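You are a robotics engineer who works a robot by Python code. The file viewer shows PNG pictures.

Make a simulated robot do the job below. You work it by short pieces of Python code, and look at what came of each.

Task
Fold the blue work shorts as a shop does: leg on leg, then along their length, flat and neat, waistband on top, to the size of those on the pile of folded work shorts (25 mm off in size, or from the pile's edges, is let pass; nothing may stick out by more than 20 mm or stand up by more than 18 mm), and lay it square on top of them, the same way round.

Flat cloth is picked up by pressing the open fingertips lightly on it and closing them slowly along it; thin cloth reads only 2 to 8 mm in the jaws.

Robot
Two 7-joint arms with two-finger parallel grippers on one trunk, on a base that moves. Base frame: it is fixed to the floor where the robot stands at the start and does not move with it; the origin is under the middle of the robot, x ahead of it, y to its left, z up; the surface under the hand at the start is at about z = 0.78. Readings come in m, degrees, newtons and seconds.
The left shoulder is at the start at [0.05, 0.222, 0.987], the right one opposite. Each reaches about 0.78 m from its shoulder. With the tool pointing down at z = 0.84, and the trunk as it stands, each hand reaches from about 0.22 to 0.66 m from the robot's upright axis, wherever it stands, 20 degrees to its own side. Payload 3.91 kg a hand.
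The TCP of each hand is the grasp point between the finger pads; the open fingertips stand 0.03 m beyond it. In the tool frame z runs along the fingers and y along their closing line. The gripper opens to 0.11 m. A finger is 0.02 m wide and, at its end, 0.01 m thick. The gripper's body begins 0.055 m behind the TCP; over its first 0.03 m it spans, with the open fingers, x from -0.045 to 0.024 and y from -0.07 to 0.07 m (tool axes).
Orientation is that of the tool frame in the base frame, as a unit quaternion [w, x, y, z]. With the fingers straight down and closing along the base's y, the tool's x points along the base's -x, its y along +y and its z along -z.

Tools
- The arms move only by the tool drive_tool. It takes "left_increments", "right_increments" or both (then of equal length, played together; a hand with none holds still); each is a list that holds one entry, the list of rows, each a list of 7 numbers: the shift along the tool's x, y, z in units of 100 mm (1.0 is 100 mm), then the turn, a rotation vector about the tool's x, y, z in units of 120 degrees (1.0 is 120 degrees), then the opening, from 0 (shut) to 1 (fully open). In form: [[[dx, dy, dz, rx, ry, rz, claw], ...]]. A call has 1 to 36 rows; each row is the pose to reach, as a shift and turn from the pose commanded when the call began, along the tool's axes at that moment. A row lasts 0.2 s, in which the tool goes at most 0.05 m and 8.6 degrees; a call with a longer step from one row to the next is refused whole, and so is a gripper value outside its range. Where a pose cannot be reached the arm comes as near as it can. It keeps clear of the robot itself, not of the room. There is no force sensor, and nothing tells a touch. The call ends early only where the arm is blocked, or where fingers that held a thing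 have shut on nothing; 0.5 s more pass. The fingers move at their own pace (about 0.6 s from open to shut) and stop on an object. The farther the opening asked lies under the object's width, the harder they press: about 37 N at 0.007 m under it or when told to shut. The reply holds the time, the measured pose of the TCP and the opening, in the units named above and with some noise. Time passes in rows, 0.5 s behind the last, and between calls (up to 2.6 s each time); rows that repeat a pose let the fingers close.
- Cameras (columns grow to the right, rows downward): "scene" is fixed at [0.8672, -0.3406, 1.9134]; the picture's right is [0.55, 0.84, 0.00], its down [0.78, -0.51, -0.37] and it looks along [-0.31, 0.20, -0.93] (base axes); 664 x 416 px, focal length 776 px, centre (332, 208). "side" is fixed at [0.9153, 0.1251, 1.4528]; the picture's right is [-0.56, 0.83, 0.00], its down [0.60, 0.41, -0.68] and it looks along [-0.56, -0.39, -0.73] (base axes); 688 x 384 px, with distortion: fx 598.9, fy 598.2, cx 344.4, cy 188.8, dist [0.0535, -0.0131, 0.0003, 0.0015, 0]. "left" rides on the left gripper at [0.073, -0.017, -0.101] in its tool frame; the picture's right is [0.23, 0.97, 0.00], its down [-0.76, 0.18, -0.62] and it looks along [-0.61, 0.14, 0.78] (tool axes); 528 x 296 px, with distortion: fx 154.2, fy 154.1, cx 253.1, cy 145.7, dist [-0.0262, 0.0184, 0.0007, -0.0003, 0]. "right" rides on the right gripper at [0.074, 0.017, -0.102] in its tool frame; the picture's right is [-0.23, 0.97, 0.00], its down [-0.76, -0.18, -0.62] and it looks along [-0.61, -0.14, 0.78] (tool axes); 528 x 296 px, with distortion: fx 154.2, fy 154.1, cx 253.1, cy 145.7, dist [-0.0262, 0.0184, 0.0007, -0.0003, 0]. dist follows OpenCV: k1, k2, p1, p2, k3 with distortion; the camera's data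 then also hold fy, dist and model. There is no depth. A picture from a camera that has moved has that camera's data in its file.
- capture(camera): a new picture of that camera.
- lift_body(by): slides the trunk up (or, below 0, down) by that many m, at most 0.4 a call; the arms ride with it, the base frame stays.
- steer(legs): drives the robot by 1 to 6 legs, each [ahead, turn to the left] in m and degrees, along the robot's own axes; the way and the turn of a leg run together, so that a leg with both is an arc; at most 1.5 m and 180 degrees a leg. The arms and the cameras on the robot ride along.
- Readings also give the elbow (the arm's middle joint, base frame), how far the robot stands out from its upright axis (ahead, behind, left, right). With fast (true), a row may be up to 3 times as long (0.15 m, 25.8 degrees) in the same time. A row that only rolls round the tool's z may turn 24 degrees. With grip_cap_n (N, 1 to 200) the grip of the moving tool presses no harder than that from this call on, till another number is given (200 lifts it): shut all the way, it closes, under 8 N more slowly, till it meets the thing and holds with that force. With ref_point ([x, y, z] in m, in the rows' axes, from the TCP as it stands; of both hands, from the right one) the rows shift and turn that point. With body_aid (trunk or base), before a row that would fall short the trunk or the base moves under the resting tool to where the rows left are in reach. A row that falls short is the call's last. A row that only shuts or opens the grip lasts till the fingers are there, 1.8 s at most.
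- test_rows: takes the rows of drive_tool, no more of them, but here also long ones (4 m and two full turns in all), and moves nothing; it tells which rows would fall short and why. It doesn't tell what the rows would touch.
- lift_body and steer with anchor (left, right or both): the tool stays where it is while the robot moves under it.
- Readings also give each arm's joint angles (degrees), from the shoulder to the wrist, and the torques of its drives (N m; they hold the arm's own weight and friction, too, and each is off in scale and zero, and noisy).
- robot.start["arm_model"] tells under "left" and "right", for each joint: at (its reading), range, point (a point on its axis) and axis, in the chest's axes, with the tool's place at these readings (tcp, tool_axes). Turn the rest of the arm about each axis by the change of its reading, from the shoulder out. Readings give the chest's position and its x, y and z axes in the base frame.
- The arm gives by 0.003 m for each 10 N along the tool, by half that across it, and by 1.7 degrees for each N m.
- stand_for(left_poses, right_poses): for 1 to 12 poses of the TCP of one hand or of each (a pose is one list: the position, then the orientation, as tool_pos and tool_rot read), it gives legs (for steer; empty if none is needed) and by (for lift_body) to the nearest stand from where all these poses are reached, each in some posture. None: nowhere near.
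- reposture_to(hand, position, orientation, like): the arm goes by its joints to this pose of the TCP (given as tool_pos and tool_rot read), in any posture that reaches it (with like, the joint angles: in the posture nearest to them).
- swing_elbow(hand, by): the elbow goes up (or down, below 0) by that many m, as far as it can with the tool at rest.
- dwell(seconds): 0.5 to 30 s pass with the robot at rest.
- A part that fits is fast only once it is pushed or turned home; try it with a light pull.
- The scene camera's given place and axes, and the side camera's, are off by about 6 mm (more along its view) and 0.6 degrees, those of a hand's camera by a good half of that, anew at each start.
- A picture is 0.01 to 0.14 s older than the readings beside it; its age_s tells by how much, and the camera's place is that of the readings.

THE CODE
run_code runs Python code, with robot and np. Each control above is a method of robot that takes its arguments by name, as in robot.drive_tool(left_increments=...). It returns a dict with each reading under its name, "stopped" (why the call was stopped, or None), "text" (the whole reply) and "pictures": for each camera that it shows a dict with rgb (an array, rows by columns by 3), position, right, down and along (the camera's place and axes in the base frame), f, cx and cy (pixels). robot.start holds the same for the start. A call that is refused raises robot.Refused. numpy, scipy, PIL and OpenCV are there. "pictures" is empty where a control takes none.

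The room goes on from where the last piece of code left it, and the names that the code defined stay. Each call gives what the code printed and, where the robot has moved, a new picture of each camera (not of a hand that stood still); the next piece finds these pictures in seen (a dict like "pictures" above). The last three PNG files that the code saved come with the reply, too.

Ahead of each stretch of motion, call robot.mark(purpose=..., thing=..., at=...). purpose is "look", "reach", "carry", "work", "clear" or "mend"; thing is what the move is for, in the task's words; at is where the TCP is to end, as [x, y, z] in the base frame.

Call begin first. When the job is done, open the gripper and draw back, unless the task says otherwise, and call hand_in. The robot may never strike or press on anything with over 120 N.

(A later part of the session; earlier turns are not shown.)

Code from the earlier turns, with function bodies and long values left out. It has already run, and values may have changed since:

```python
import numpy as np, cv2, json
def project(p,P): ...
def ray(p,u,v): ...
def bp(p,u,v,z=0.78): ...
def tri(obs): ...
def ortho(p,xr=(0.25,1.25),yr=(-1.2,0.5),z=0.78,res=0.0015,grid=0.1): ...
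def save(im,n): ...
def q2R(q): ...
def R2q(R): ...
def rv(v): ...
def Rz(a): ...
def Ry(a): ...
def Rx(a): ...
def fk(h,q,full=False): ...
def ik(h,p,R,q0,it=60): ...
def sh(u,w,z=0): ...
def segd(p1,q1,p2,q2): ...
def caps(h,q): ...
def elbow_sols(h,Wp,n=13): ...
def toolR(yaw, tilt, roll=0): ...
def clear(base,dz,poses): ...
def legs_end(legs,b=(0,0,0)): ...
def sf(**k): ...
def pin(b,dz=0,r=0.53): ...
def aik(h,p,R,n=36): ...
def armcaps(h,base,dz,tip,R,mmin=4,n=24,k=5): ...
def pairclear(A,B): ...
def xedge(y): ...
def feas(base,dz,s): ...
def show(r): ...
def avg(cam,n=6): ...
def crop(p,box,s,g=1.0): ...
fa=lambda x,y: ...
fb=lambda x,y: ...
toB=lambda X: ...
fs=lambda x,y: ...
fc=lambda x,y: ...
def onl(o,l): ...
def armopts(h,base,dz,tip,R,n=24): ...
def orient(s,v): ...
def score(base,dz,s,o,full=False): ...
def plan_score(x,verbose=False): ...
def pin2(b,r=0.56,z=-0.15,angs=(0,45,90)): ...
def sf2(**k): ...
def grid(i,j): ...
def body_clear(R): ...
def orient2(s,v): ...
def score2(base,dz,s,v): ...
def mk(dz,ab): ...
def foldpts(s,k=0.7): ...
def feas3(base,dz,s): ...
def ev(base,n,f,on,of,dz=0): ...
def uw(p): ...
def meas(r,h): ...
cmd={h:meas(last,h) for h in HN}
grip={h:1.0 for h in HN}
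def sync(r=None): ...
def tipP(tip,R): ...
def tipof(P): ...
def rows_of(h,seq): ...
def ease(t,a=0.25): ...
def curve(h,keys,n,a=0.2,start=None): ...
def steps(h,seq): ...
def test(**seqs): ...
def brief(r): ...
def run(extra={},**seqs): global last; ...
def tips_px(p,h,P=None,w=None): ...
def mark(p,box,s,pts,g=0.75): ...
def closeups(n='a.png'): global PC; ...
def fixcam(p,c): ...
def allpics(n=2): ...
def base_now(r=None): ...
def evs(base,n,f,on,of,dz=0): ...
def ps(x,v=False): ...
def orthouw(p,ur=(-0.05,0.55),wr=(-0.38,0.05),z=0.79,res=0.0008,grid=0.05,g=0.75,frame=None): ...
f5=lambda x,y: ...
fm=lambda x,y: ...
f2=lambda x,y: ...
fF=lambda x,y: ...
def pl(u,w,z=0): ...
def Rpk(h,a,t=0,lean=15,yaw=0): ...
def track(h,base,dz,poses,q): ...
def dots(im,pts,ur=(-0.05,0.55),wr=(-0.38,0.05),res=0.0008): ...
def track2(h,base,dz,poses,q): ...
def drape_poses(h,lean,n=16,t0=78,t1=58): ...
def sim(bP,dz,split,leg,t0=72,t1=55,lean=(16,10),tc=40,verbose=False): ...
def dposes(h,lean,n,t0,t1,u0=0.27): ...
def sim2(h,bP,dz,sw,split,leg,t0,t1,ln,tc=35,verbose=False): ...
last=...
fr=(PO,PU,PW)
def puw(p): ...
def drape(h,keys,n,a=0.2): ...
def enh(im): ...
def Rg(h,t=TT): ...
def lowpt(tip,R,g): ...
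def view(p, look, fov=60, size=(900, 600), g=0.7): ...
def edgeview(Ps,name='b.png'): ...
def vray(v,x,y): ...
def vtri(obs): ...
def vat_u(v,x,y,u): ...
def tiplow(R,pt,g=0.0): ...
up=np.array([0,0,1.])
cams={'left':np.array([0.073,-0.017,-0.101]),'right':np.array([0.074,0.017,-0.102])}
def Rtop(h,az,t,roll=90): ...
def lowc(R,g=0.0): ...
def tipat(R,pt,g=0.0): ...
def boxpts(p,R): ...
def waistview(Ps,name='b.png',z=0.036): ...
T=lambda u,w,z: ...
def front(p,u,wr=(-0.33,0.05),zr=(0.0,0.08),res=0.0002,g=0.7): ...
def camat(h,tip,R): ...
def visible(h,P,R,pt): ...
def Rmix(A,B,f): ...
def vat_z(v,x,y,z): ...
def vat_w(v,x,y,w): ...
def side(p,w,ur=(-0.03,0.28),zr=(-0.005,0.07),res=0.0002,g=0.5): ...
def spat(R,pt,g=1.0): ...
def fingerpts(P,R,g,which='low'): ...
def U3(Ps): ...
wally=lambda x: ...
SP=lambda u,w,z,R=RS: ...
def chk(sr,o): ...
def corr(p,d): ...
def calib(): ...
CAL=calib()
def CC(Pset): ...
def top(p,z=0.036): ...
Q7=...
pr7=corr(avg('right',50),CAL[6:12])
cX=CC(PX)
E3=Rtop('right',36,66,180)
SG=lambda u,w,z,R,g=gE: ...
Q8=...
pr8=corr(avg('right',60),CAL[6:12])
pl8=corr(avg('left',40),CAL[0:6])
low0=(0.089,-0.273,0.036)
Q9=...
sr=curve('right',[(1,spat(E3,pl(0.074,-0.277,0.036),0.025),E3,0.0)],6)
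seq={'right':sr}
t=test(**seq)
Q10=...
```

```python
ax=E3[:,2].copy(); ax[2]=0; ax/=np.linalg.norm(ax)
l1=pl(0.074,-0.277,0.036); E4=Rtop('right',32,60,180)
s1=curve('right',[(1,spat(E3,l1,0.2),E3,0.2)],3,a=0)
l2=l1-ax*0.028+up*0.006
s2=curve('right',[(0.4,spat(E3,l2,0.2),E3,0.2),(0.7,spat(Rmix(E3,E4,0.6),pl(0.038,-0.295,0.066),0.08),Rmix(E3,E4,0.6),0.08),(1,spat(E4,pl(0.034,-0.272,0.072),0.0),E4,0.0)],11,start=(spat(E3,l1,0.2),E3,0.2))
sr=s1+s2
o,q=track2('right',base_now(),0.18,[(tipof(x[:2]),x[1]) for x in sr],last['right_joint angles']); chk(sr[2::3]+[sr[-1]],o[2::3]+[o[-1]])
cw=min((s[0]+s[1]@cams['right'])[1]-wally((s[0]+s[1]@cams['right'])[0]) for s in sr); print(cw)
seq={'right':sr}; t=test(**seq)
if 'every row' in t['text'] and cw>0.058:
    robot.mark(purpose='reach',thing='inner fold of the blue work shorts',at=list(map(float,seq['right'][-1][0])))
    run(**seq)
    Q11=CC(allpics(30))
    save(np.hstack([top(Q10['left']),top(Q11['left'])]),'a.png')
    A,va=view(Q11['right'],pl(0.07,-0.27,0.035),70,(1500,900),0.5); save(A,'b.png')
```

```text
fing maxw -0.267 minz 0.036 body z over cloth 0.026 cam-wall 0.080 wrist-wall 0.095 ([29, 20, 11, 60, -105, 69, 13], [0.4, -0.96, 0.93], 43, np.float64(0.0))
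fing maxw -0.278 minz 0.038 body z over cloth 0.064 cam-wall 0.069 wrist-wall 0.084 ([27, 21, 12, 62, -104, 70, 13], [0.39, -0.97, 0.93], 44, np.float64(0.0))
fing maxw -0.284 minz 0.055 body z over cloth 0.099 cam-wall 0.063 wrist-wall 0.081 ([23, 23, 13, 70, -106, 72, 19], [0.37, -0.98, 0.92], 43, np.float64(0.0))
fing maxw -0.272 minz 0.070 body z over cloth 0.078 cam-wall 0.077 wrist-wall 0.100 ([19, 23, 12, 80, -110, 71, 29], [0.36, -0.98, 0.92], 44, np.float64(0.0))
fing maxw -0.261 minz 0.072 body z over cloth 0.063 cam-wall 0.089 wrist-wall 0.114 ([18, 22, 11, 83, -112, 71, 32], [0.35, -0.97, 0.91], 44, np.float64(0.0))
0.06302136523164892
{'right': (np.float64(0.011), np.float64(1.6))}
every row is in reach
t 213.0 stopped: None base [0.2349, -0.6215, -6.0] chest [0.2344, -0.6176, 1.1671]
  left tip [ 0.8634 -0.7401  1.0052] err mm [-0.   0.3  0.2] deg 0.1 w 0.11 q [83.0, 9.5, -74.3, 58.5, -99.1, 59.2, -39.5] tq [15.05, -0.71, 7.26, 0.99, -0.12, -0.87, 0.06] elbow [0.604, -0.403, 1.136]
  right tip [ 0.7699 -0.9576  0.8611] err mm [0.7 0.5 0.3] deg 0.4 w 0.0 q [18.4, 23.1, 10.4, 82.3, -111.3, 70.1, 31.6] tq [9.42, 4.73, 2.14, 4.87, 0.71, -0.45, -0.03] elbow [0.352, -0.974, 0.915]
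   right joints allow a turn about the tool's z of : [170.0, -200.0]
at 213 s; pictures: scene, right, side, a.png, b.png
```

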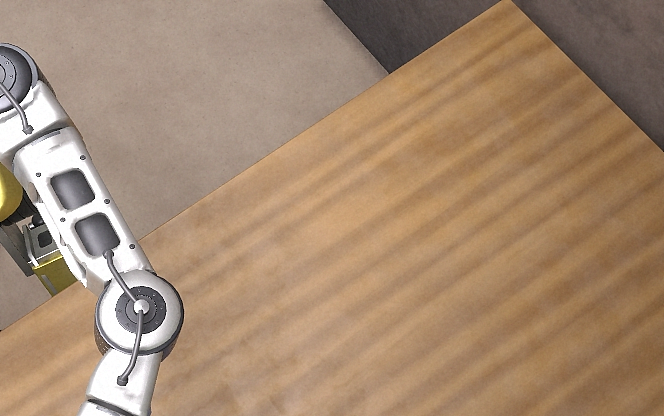

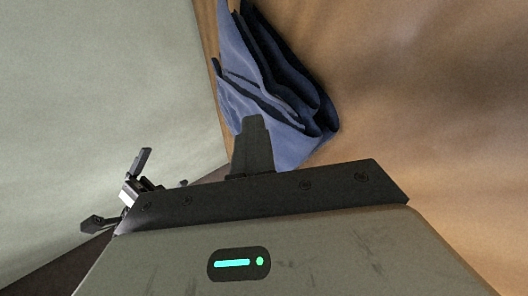

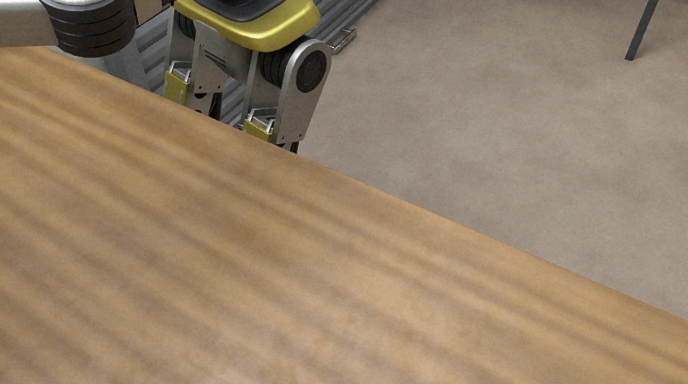

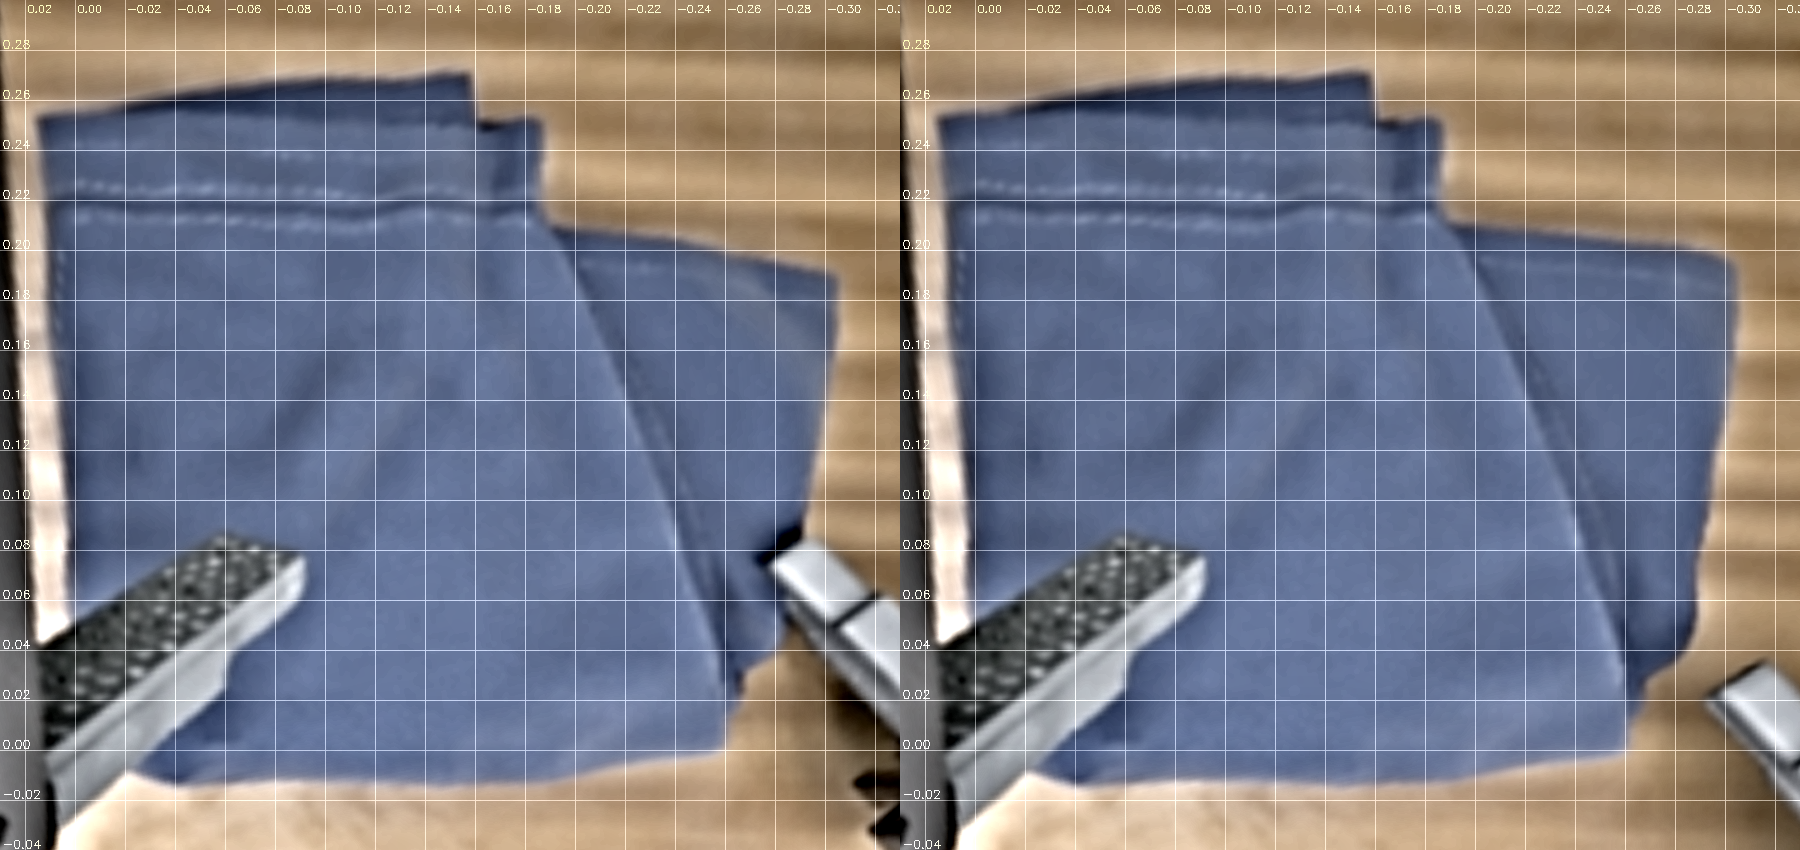

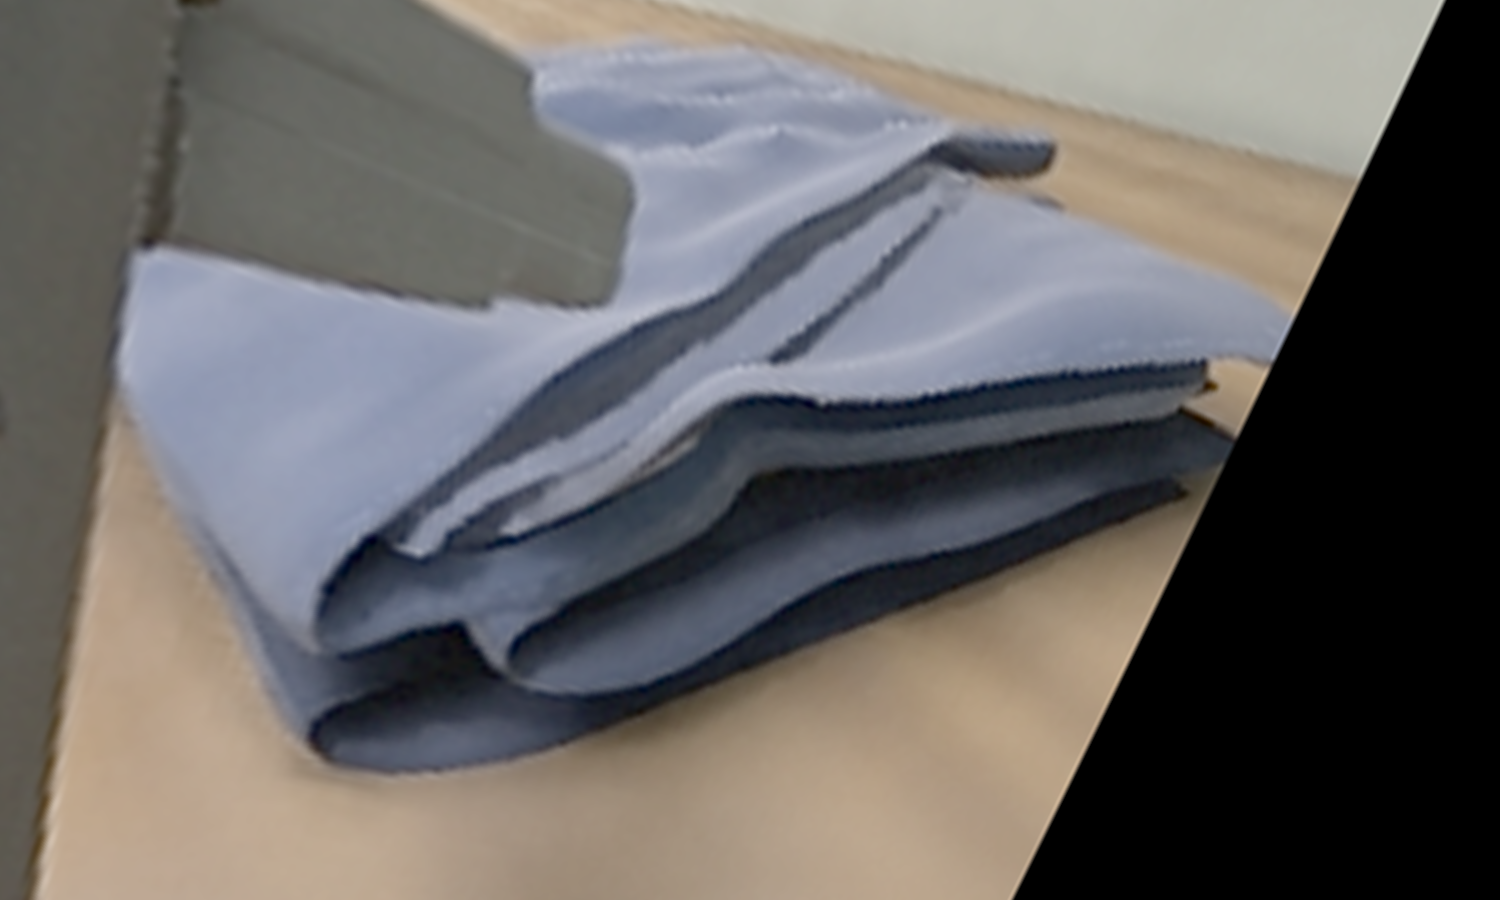

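```python
for name,xy in(('inner fold',(408,550)),('inner waist edge',(490,490)),('inner waist edge2',(600,452)),('upper edge',(450,470)),('upper edge2',(550,380)),('outer nose',(316,625)),('pile top corner',(512,660)),('ruck',(740,395))):
    print(name,[vat_z(va,*xy,z).round(3).tolist() for z in((0.035,0.04,0.045,0.05) if 'pile' not in name else (0.015,0.02,0.025))])
pl11=corr(avg('left',50),CAL[0:6])
save(np.hstack([enh(orthouw(p,(-0.03,0.11),(-0.31,-0.20),z=0.78+0.04,frame=fr,res=0.00015,grid=0.01,g=0.6)) for p in(pl11,Q11['right'])]),'a.png')
```

```text
inner fold [[0.011, -0.263, 0.035], [0.009, -0.27, 0.04], [0.008, -0.277, 0.045], [0.006, -0.284, 0.05]]
inner waist edge [[0.028, -0.255, 0.035], [0.025, -0.263, 0.04], [0.023, -0.27, 0.045], [0.02, -0.278, 0.05]]
inner waist edge2 [[0.048, -0.255, 0.035], [0.045, -0.263, 0.04], [0.041, -0.27, 0.045], [0.037, -0.278, 0.05]]
upper edge [[0.025, -0.246, 0.035], [0.023, -0.254, 0.04], [0.02, -0.262, 0.045], [0.018, -0.27, 0.05]]
upper edge2 [[0.054, -0.226, 0.035], [0.05, -0.235, 0.04], [0.046, -0.244, 0.045], [0.042, -0.253, 0.05]]
outer nose [[-0.005, -0.273, 0.035], [-0.006, -0.279, 0.04], [-0.007, -0.286, 0.045], [-0.008, -0.292, 0.05]]
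pile top corner [[0.021, -0.273, 0.015], [0.019, -0.279, 0.02], [0.017, -0.284, 0.025]]
ruck [[0.08, -0.252, 0.035], [0.075, -0.26, 0.04], [0.07, -0.268, 0.045], [0.064, -0.275, 0.05]]
at 213 s; pictures: a.png
```

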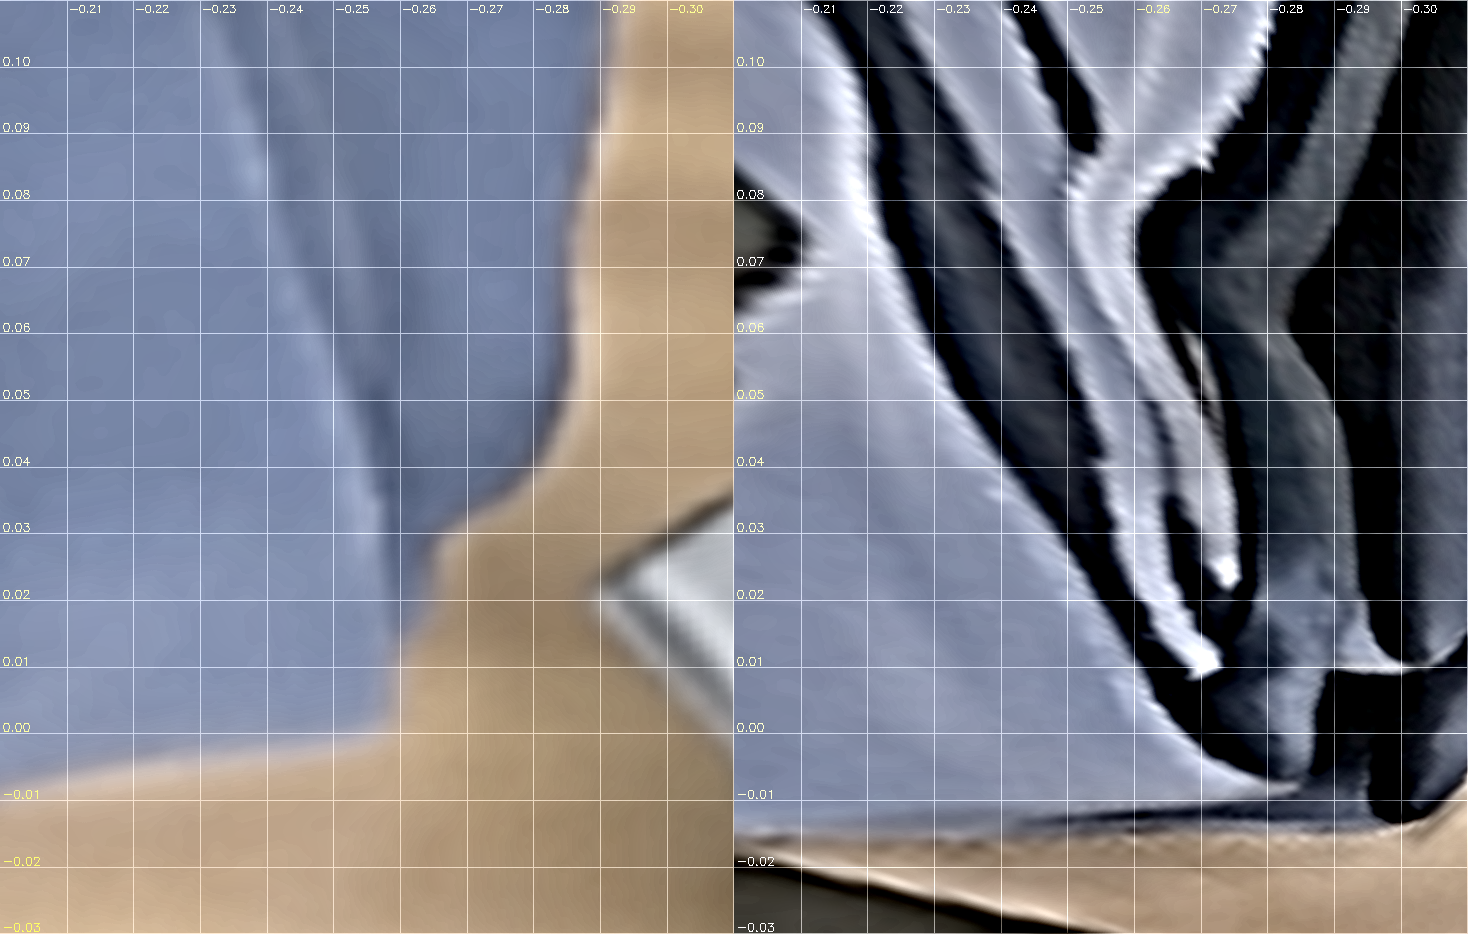

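```python
S0=lambda u,w,z,R=E4: spat(R,pl(u,w,z),0.0)
sr=curve('right',[(1,S0(0.036,-0.2670,0.0295),E4,0.0)],7)
seq={'right':sr}; t=test(**seq)
print(min(U3(boxpts(*s[:2]))[:,2].min() for s in sr))
if 'every row' in t['text']:
    robot.mark(purpose='work',thing='inner fold of the blue work shorts',at=list(map(float,tipP(S0(0.021,-0.268,0.0295),E4)[0])))
    r=run(**seq)
    ez=(meas(r,'right')[0]-cmd['right'][0])[2]
    zz=0.0295 if ez>0.0015 else 0.027
    sr=curve('right',[(0.2,S0(0.0355,-0.267,zz),E4,0.0),(1,S0(0.021,-0.268,zz),E4,0.0)],7)
    run(right=sr)
    Q12=CC(allpics(30))
    save(np.hstack([top(Q11['left']),top(Q12['left'])]),'a.png')
    A,va=view(Q12['right'],pl(0.06,-0.27,0.035),70,(1500,900),0.5); save(A,'b.png')
```

```text
{'right': (np.float64(0.008), np.float64(0.0))}
every row is in reach
0.020038475772933717
t 214.8 stopped: None base [0.2349, -0.6215, -6.0] chest [0.2344, -0.6176, 1.1665]
  left tip [ 0.8634 -0.7401  1.0053] err mm [-0.   0.3  0.3] deg 0.1 w 0.11 q [83.1, 9.5, -74.3, 58.5, -99.1, 59.3, -39.5] tq [14.96, -0.95, 7.2, 0.97, -0.11, -0.89, 0.05] elbow [0.604, -0.403, 1.136]
  right tip [ 0.7717 -0.9531  0.8181] err mm [ 1.   0.1 -0.1] deg 0.1 w 0.0 q [17.5, 20.4, 10.3, 76.5, -111.7, 66.6, 25.1] tq [8.59, 4.42, 1.99, 5.27, 0.71, -0.29, 0.02] elbow [0.351, -0.961, 0.908]
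   right joints allow a turn about the tool's z of : [170.0, -200.0]
t 216.5 stopped: None base [0.2349, -0.6215, -6.0] chest [0.2343, -0.6177, 1.1665]
  left tip [ 0.8634 -0.7401  1.0052] err mm [-0.   0.3  0.2] deg 0.1 w 0.11 q [83.1, 9.5, -74.3, 58.5, -99.1, 59.3, -39.5] tq [14.9, -0.69, 7.11, 0.98, -0.12, -0.88, 0.04] elbow [0.604, -0.403, 1.136]
  right tip [ 0.7567 -0.9552  0.8157] err mm [0.8 0.2 0.1] deg 0.2 w 0.0 q [14.5, 21.0, 11.3, 79.5, -110.7, 66.9, 25.4] tq [8.2, 5.35, 2.07, 4.97, 0.79, -0.27, -0.06] elbow [0.336, -0.963, 0.904]
   right joints allow a turn about the tool's z of : [180.0, -200.0]
at 217 s; pictures: scene, right, side, a.png, b.png
```

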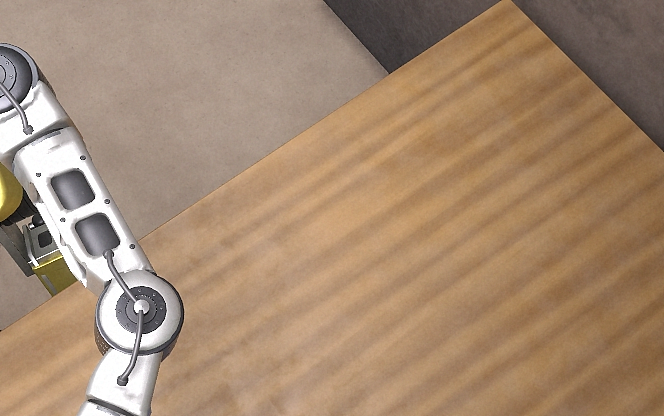

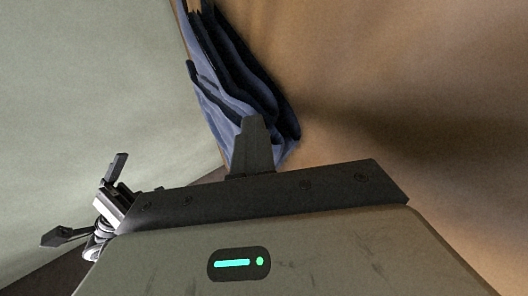

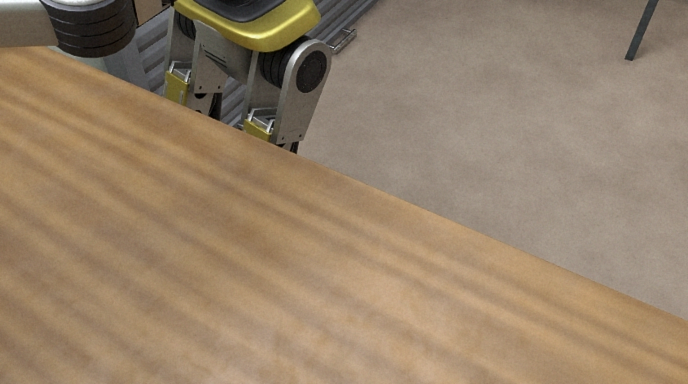

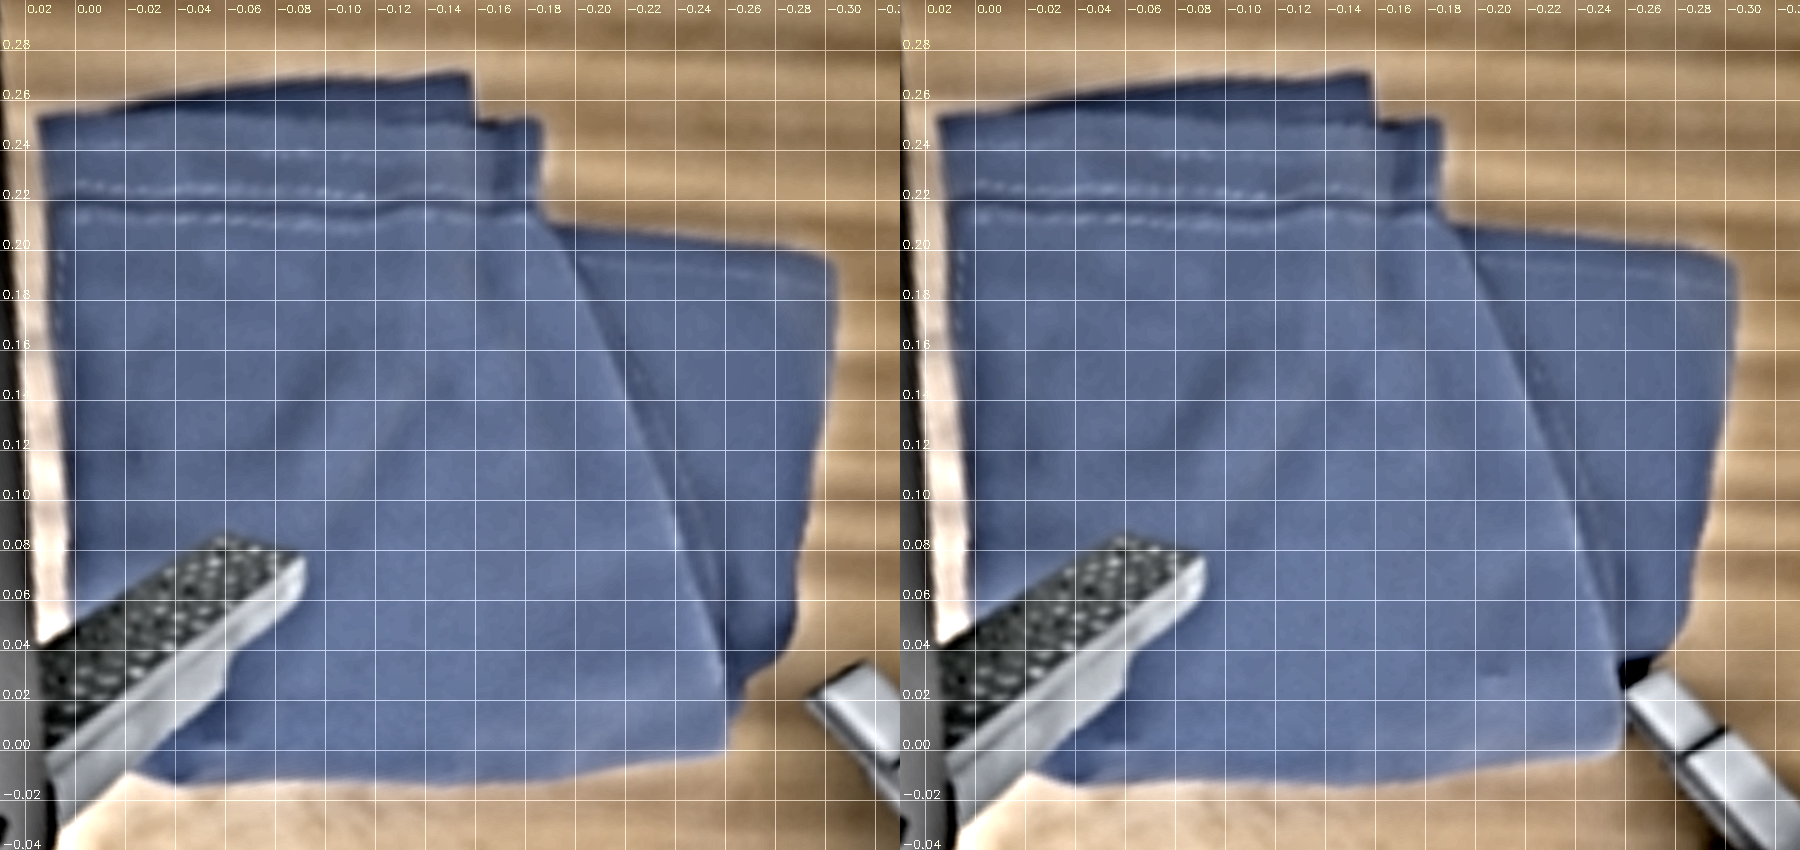

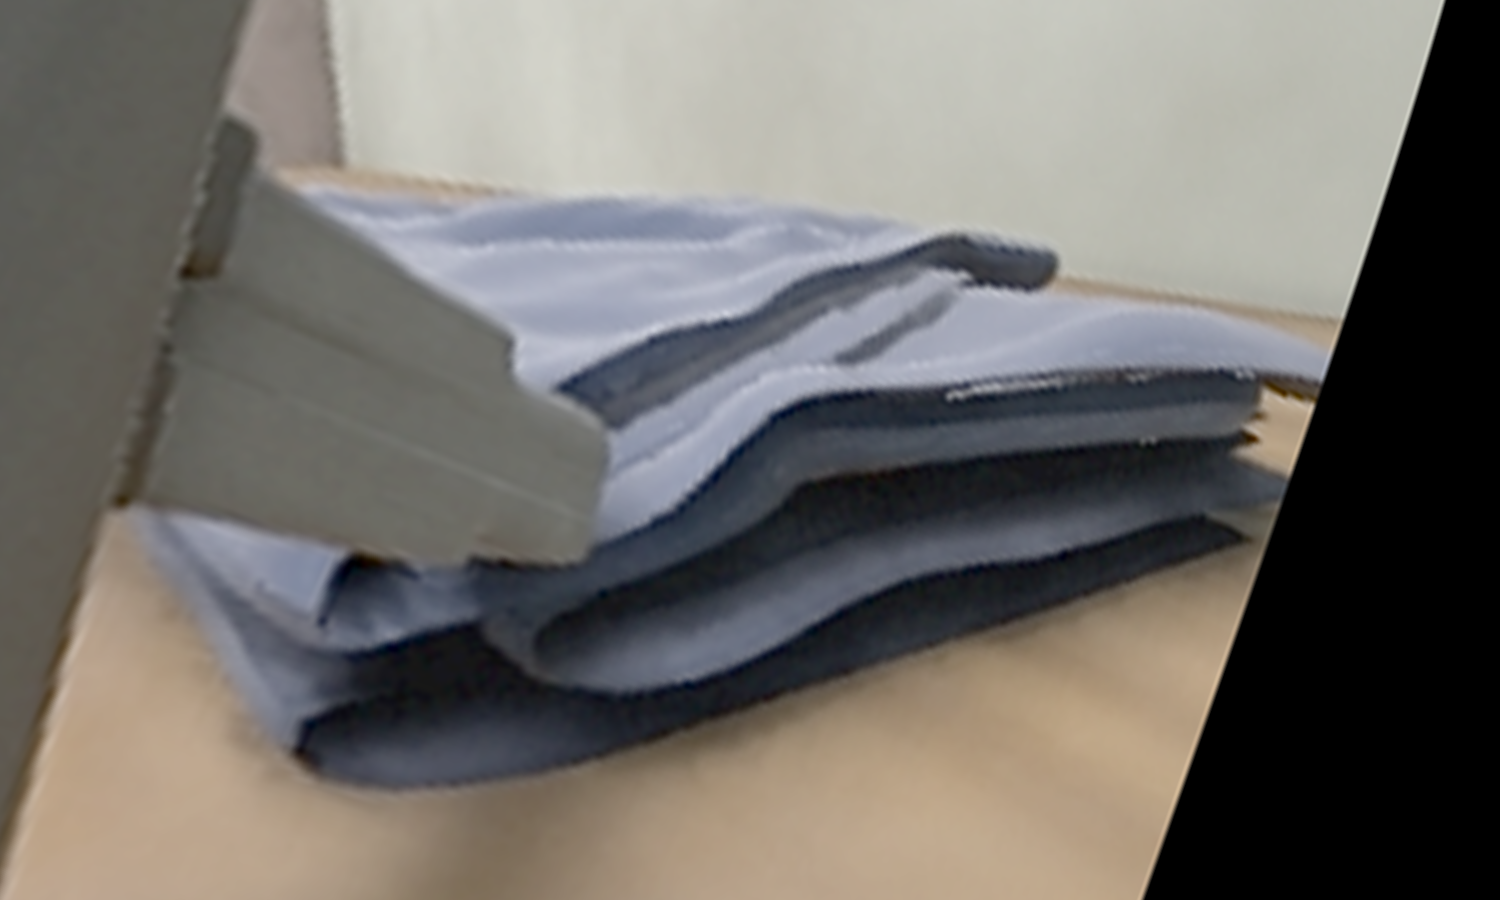

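```python
pl12=corr(avg('left',50),CAL[0:6])
print(puw(Q11['right']['position']),puw(Q12['right']['position']))
rows=[orthouw(p,(-0.035,0.02),(-0.30,0.02),z=0.78+0.036,frame=fr,res=0.0002,grid=0.01,g=0.6) for p in(Q11['right'],Q12['right'],pl12)]
rows+=[orthouw(p,(0.24,0.295),(-0.30,0.02),z=0.78+0.026,frame=fr,res=0.0002,grid=0.01,g=0.6) for p in(cX['right'],pl12)]
save(np.vstack(rows),'a.png')
```

```text
[-0.0239 -0.3992  0.1312] [-0.0374 -0.3952  0.0864]
at 217 s; pictures: a.png
```

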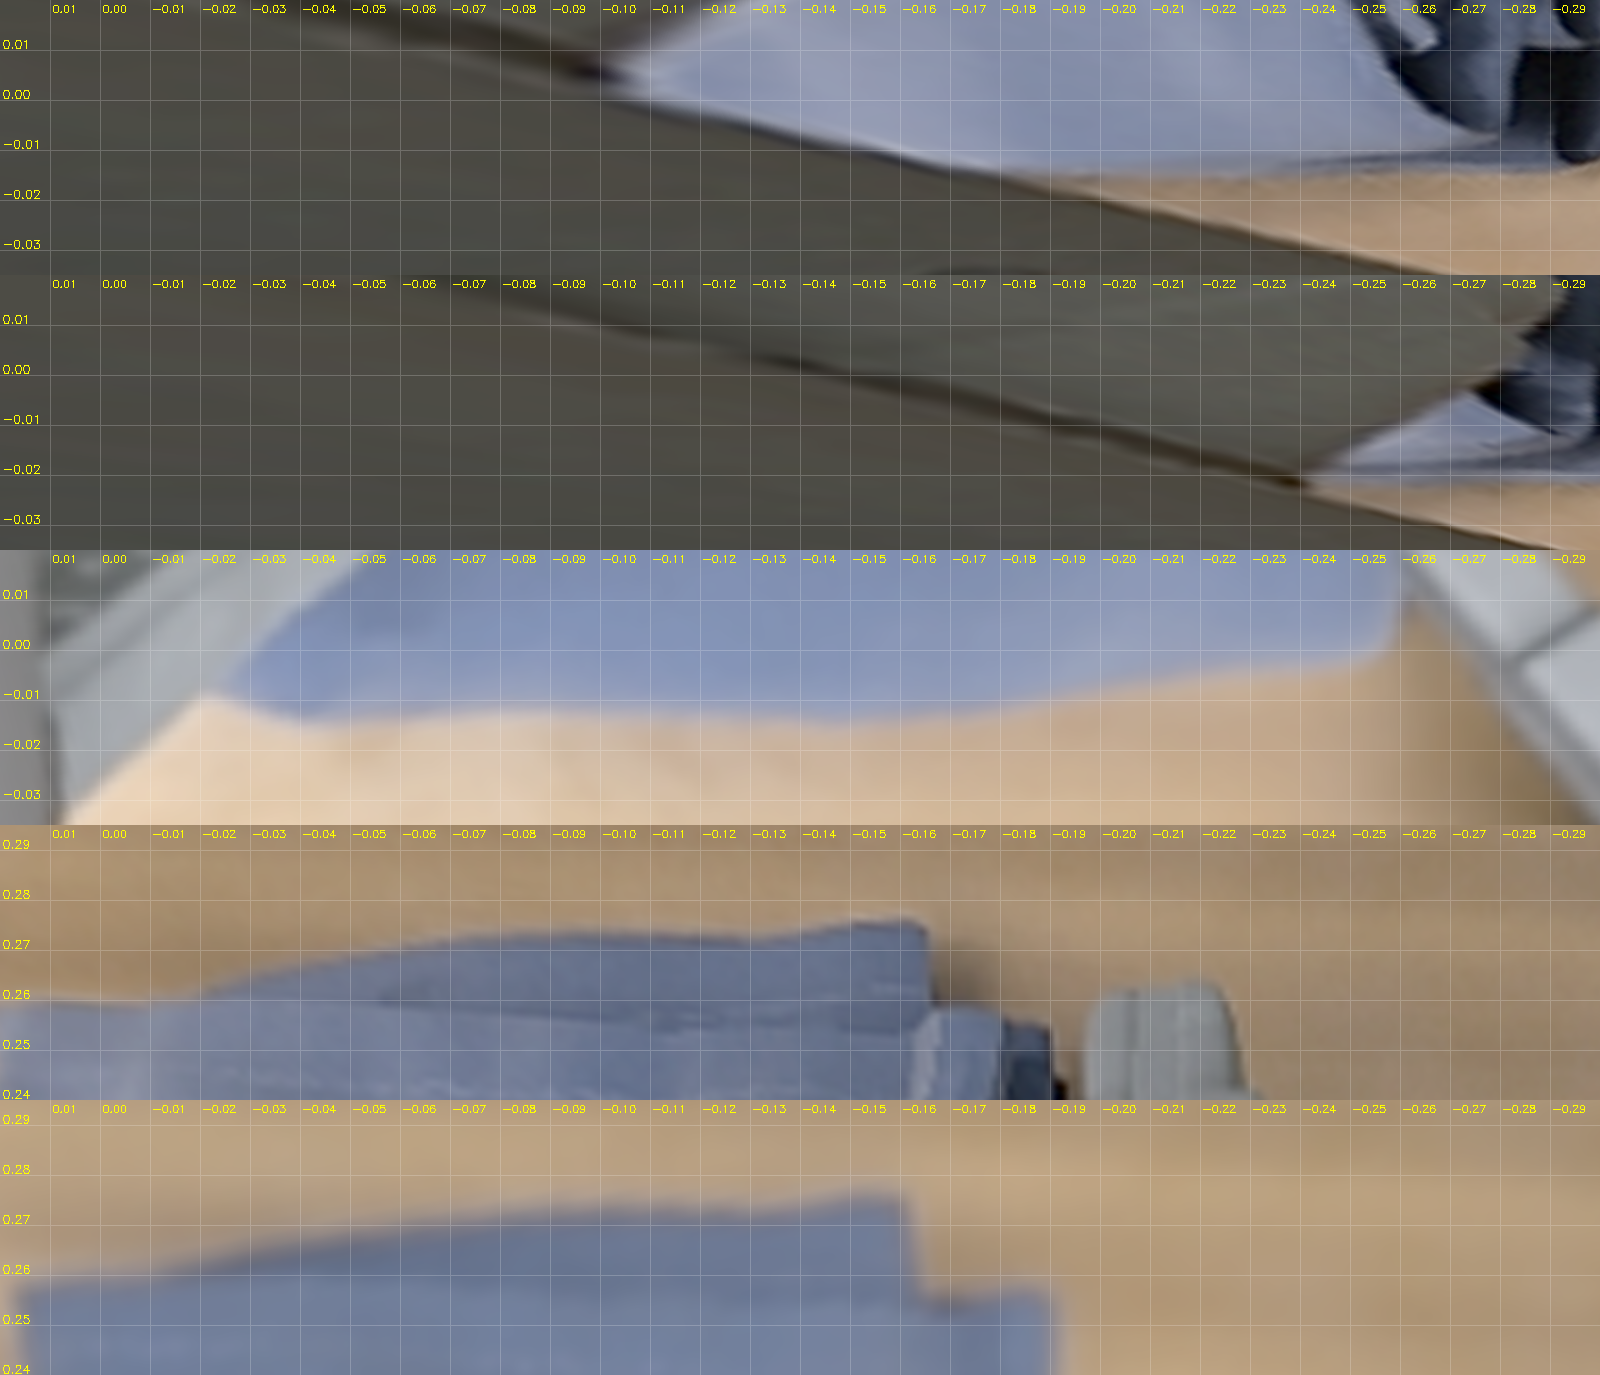

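```python
print(cmd, grip)
S_=CC(allpics(24))
print(S_.keys())
```

```text
{'left': (array([ 0.85362525, -0.72404673,  1.02809253]), array([[-0.12839494, -0.9365328 ,  0.32622241],
       [-0.83247181, -0.07699701, -0.5486913 ],
       [ 0.53898554, -0.34202014, -0.76975113]])), 'right': (array([ 0.73506704, -0.97091674,  0.83066025]), array([[ 5.97625147e-01, -4.00887822e-01,  6.94358076e-01],
       [-8.01775644e-01, -2.98812573e-01,  5.17558559e-01],
       [ 1.11022302e-16, -8.66025404e-01, -5.00000000e-01]]))} {'left': np.float64(1.0), 'right': np.float64(0.0)}
dict_keys(['left', 'right'])
at 217 s; pictures: none, as the robot has not moved
```

```python
save(top(S_['left']),'a.png')
save(cv2.resize(S_['left']['rgb'].astype(np.uint8),None,fx=2.5,fy=2.5,interpolation=cv2.INTER_CUBIC),'b.png')
save(cv2.resize(S_['right']['rgb'].astype(np.uint8),None,fx=2.5,fy=2.5,interpolation=cv2.INTER_CUBIC),'c.png')
print(puw(S_['left']['position']),puw(S_['right']['position']))
```

```text
[ 0.1123 -0.0444  0.3802] [-0.0374 -0.3952  0.0864]
at 217 s; pictures: a.png, b.png, c.png
```

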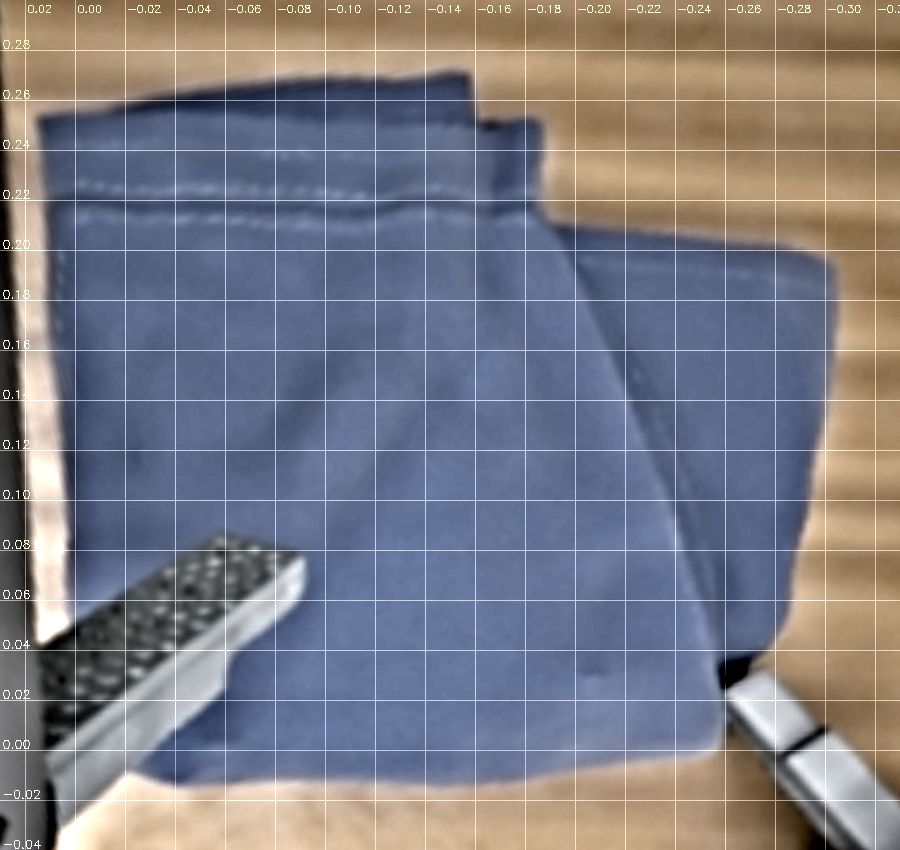

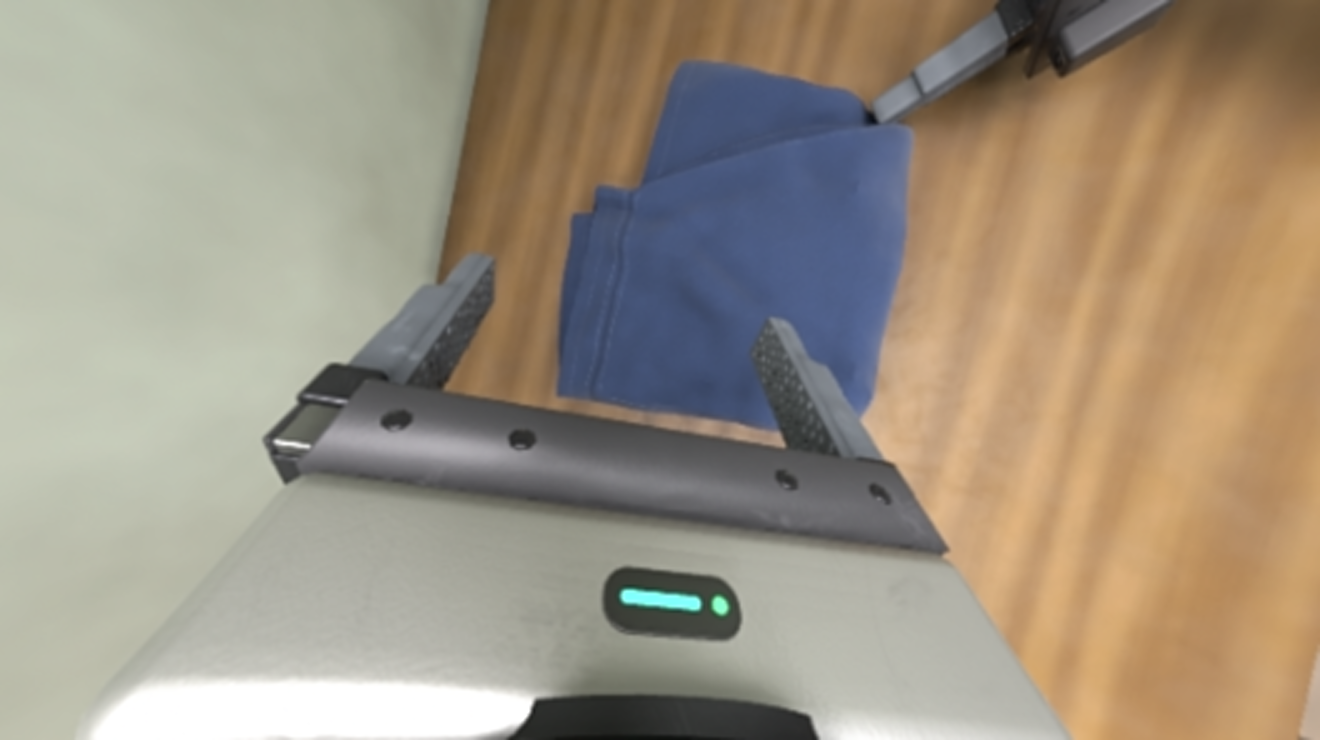

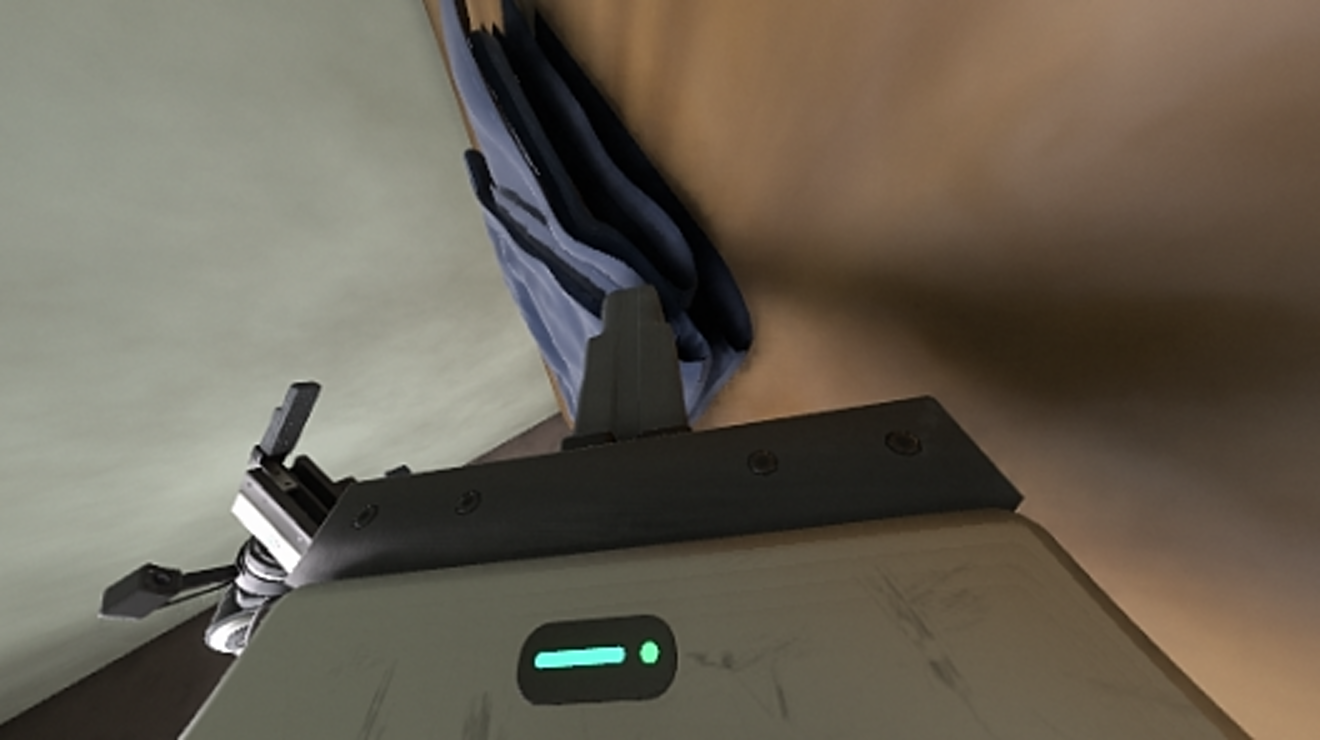

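```python
im,v1=view(S_['right'],pl(0.13,-0.22,0.035),fov=62,size=(1400,700),g=0.55)
save(im,'a.png')
im,v2=view(S_['right'],pl(0.23,-0.17,0.04),fov=24,size=(1200,600),g=0.55)
save(im,'b.png')
print(last['text'])
```

```text
clock: 216.5
left_tool_pos: [0.8536, -0.7237, 1.0283]
left_tool_rot: [-0.078, -0.655, 0.675, -0.33]
left_grip_width: 0.11
left_joint angles: [83.1, 9.5, -74.3, 58.5, -99.1, 59.3, -39.5]
left_joint torques: [14.9, -0.69, 7.11, 0.98, -0.12, -0.88, 0.04]
left_elbow: [0.604, -0.403, 1.136]
right_tool_pos: [0.7359, -0.9707, 0.8308]
right_tool_rot: [-0.446, 0.774, -0.39, 0.224]
right_grip_width: 0.0
right_joint angles: [14.5, 21.0, 11.3, 79.5, -110.7, 66.9, 25.4]
right_joint torques: [8.2, 5.35, 2.07, 4.97, 0.79, -0.27, -0.06]
right_elbow: [0.336, -0.963, 0.904]
right joints allow a turn about the tool's z of: [180.0, -200.0]
trunk travel left (down, up): [-0.409, 0.074]
robot x, y, heading: [0.2349, -0.6215, -6.0]
stands out: [0.7, 0.29, 0.32, 0.47]
chest position: [0.2343, -0.6177, 1.1665]
chest axes: [[0.9944, -0.106, 0.0], [0.106, 0.9944, 0.0], [-0.0001, 0.0, 1.0]]
at 217 s; pictures: a.png, b.png
```

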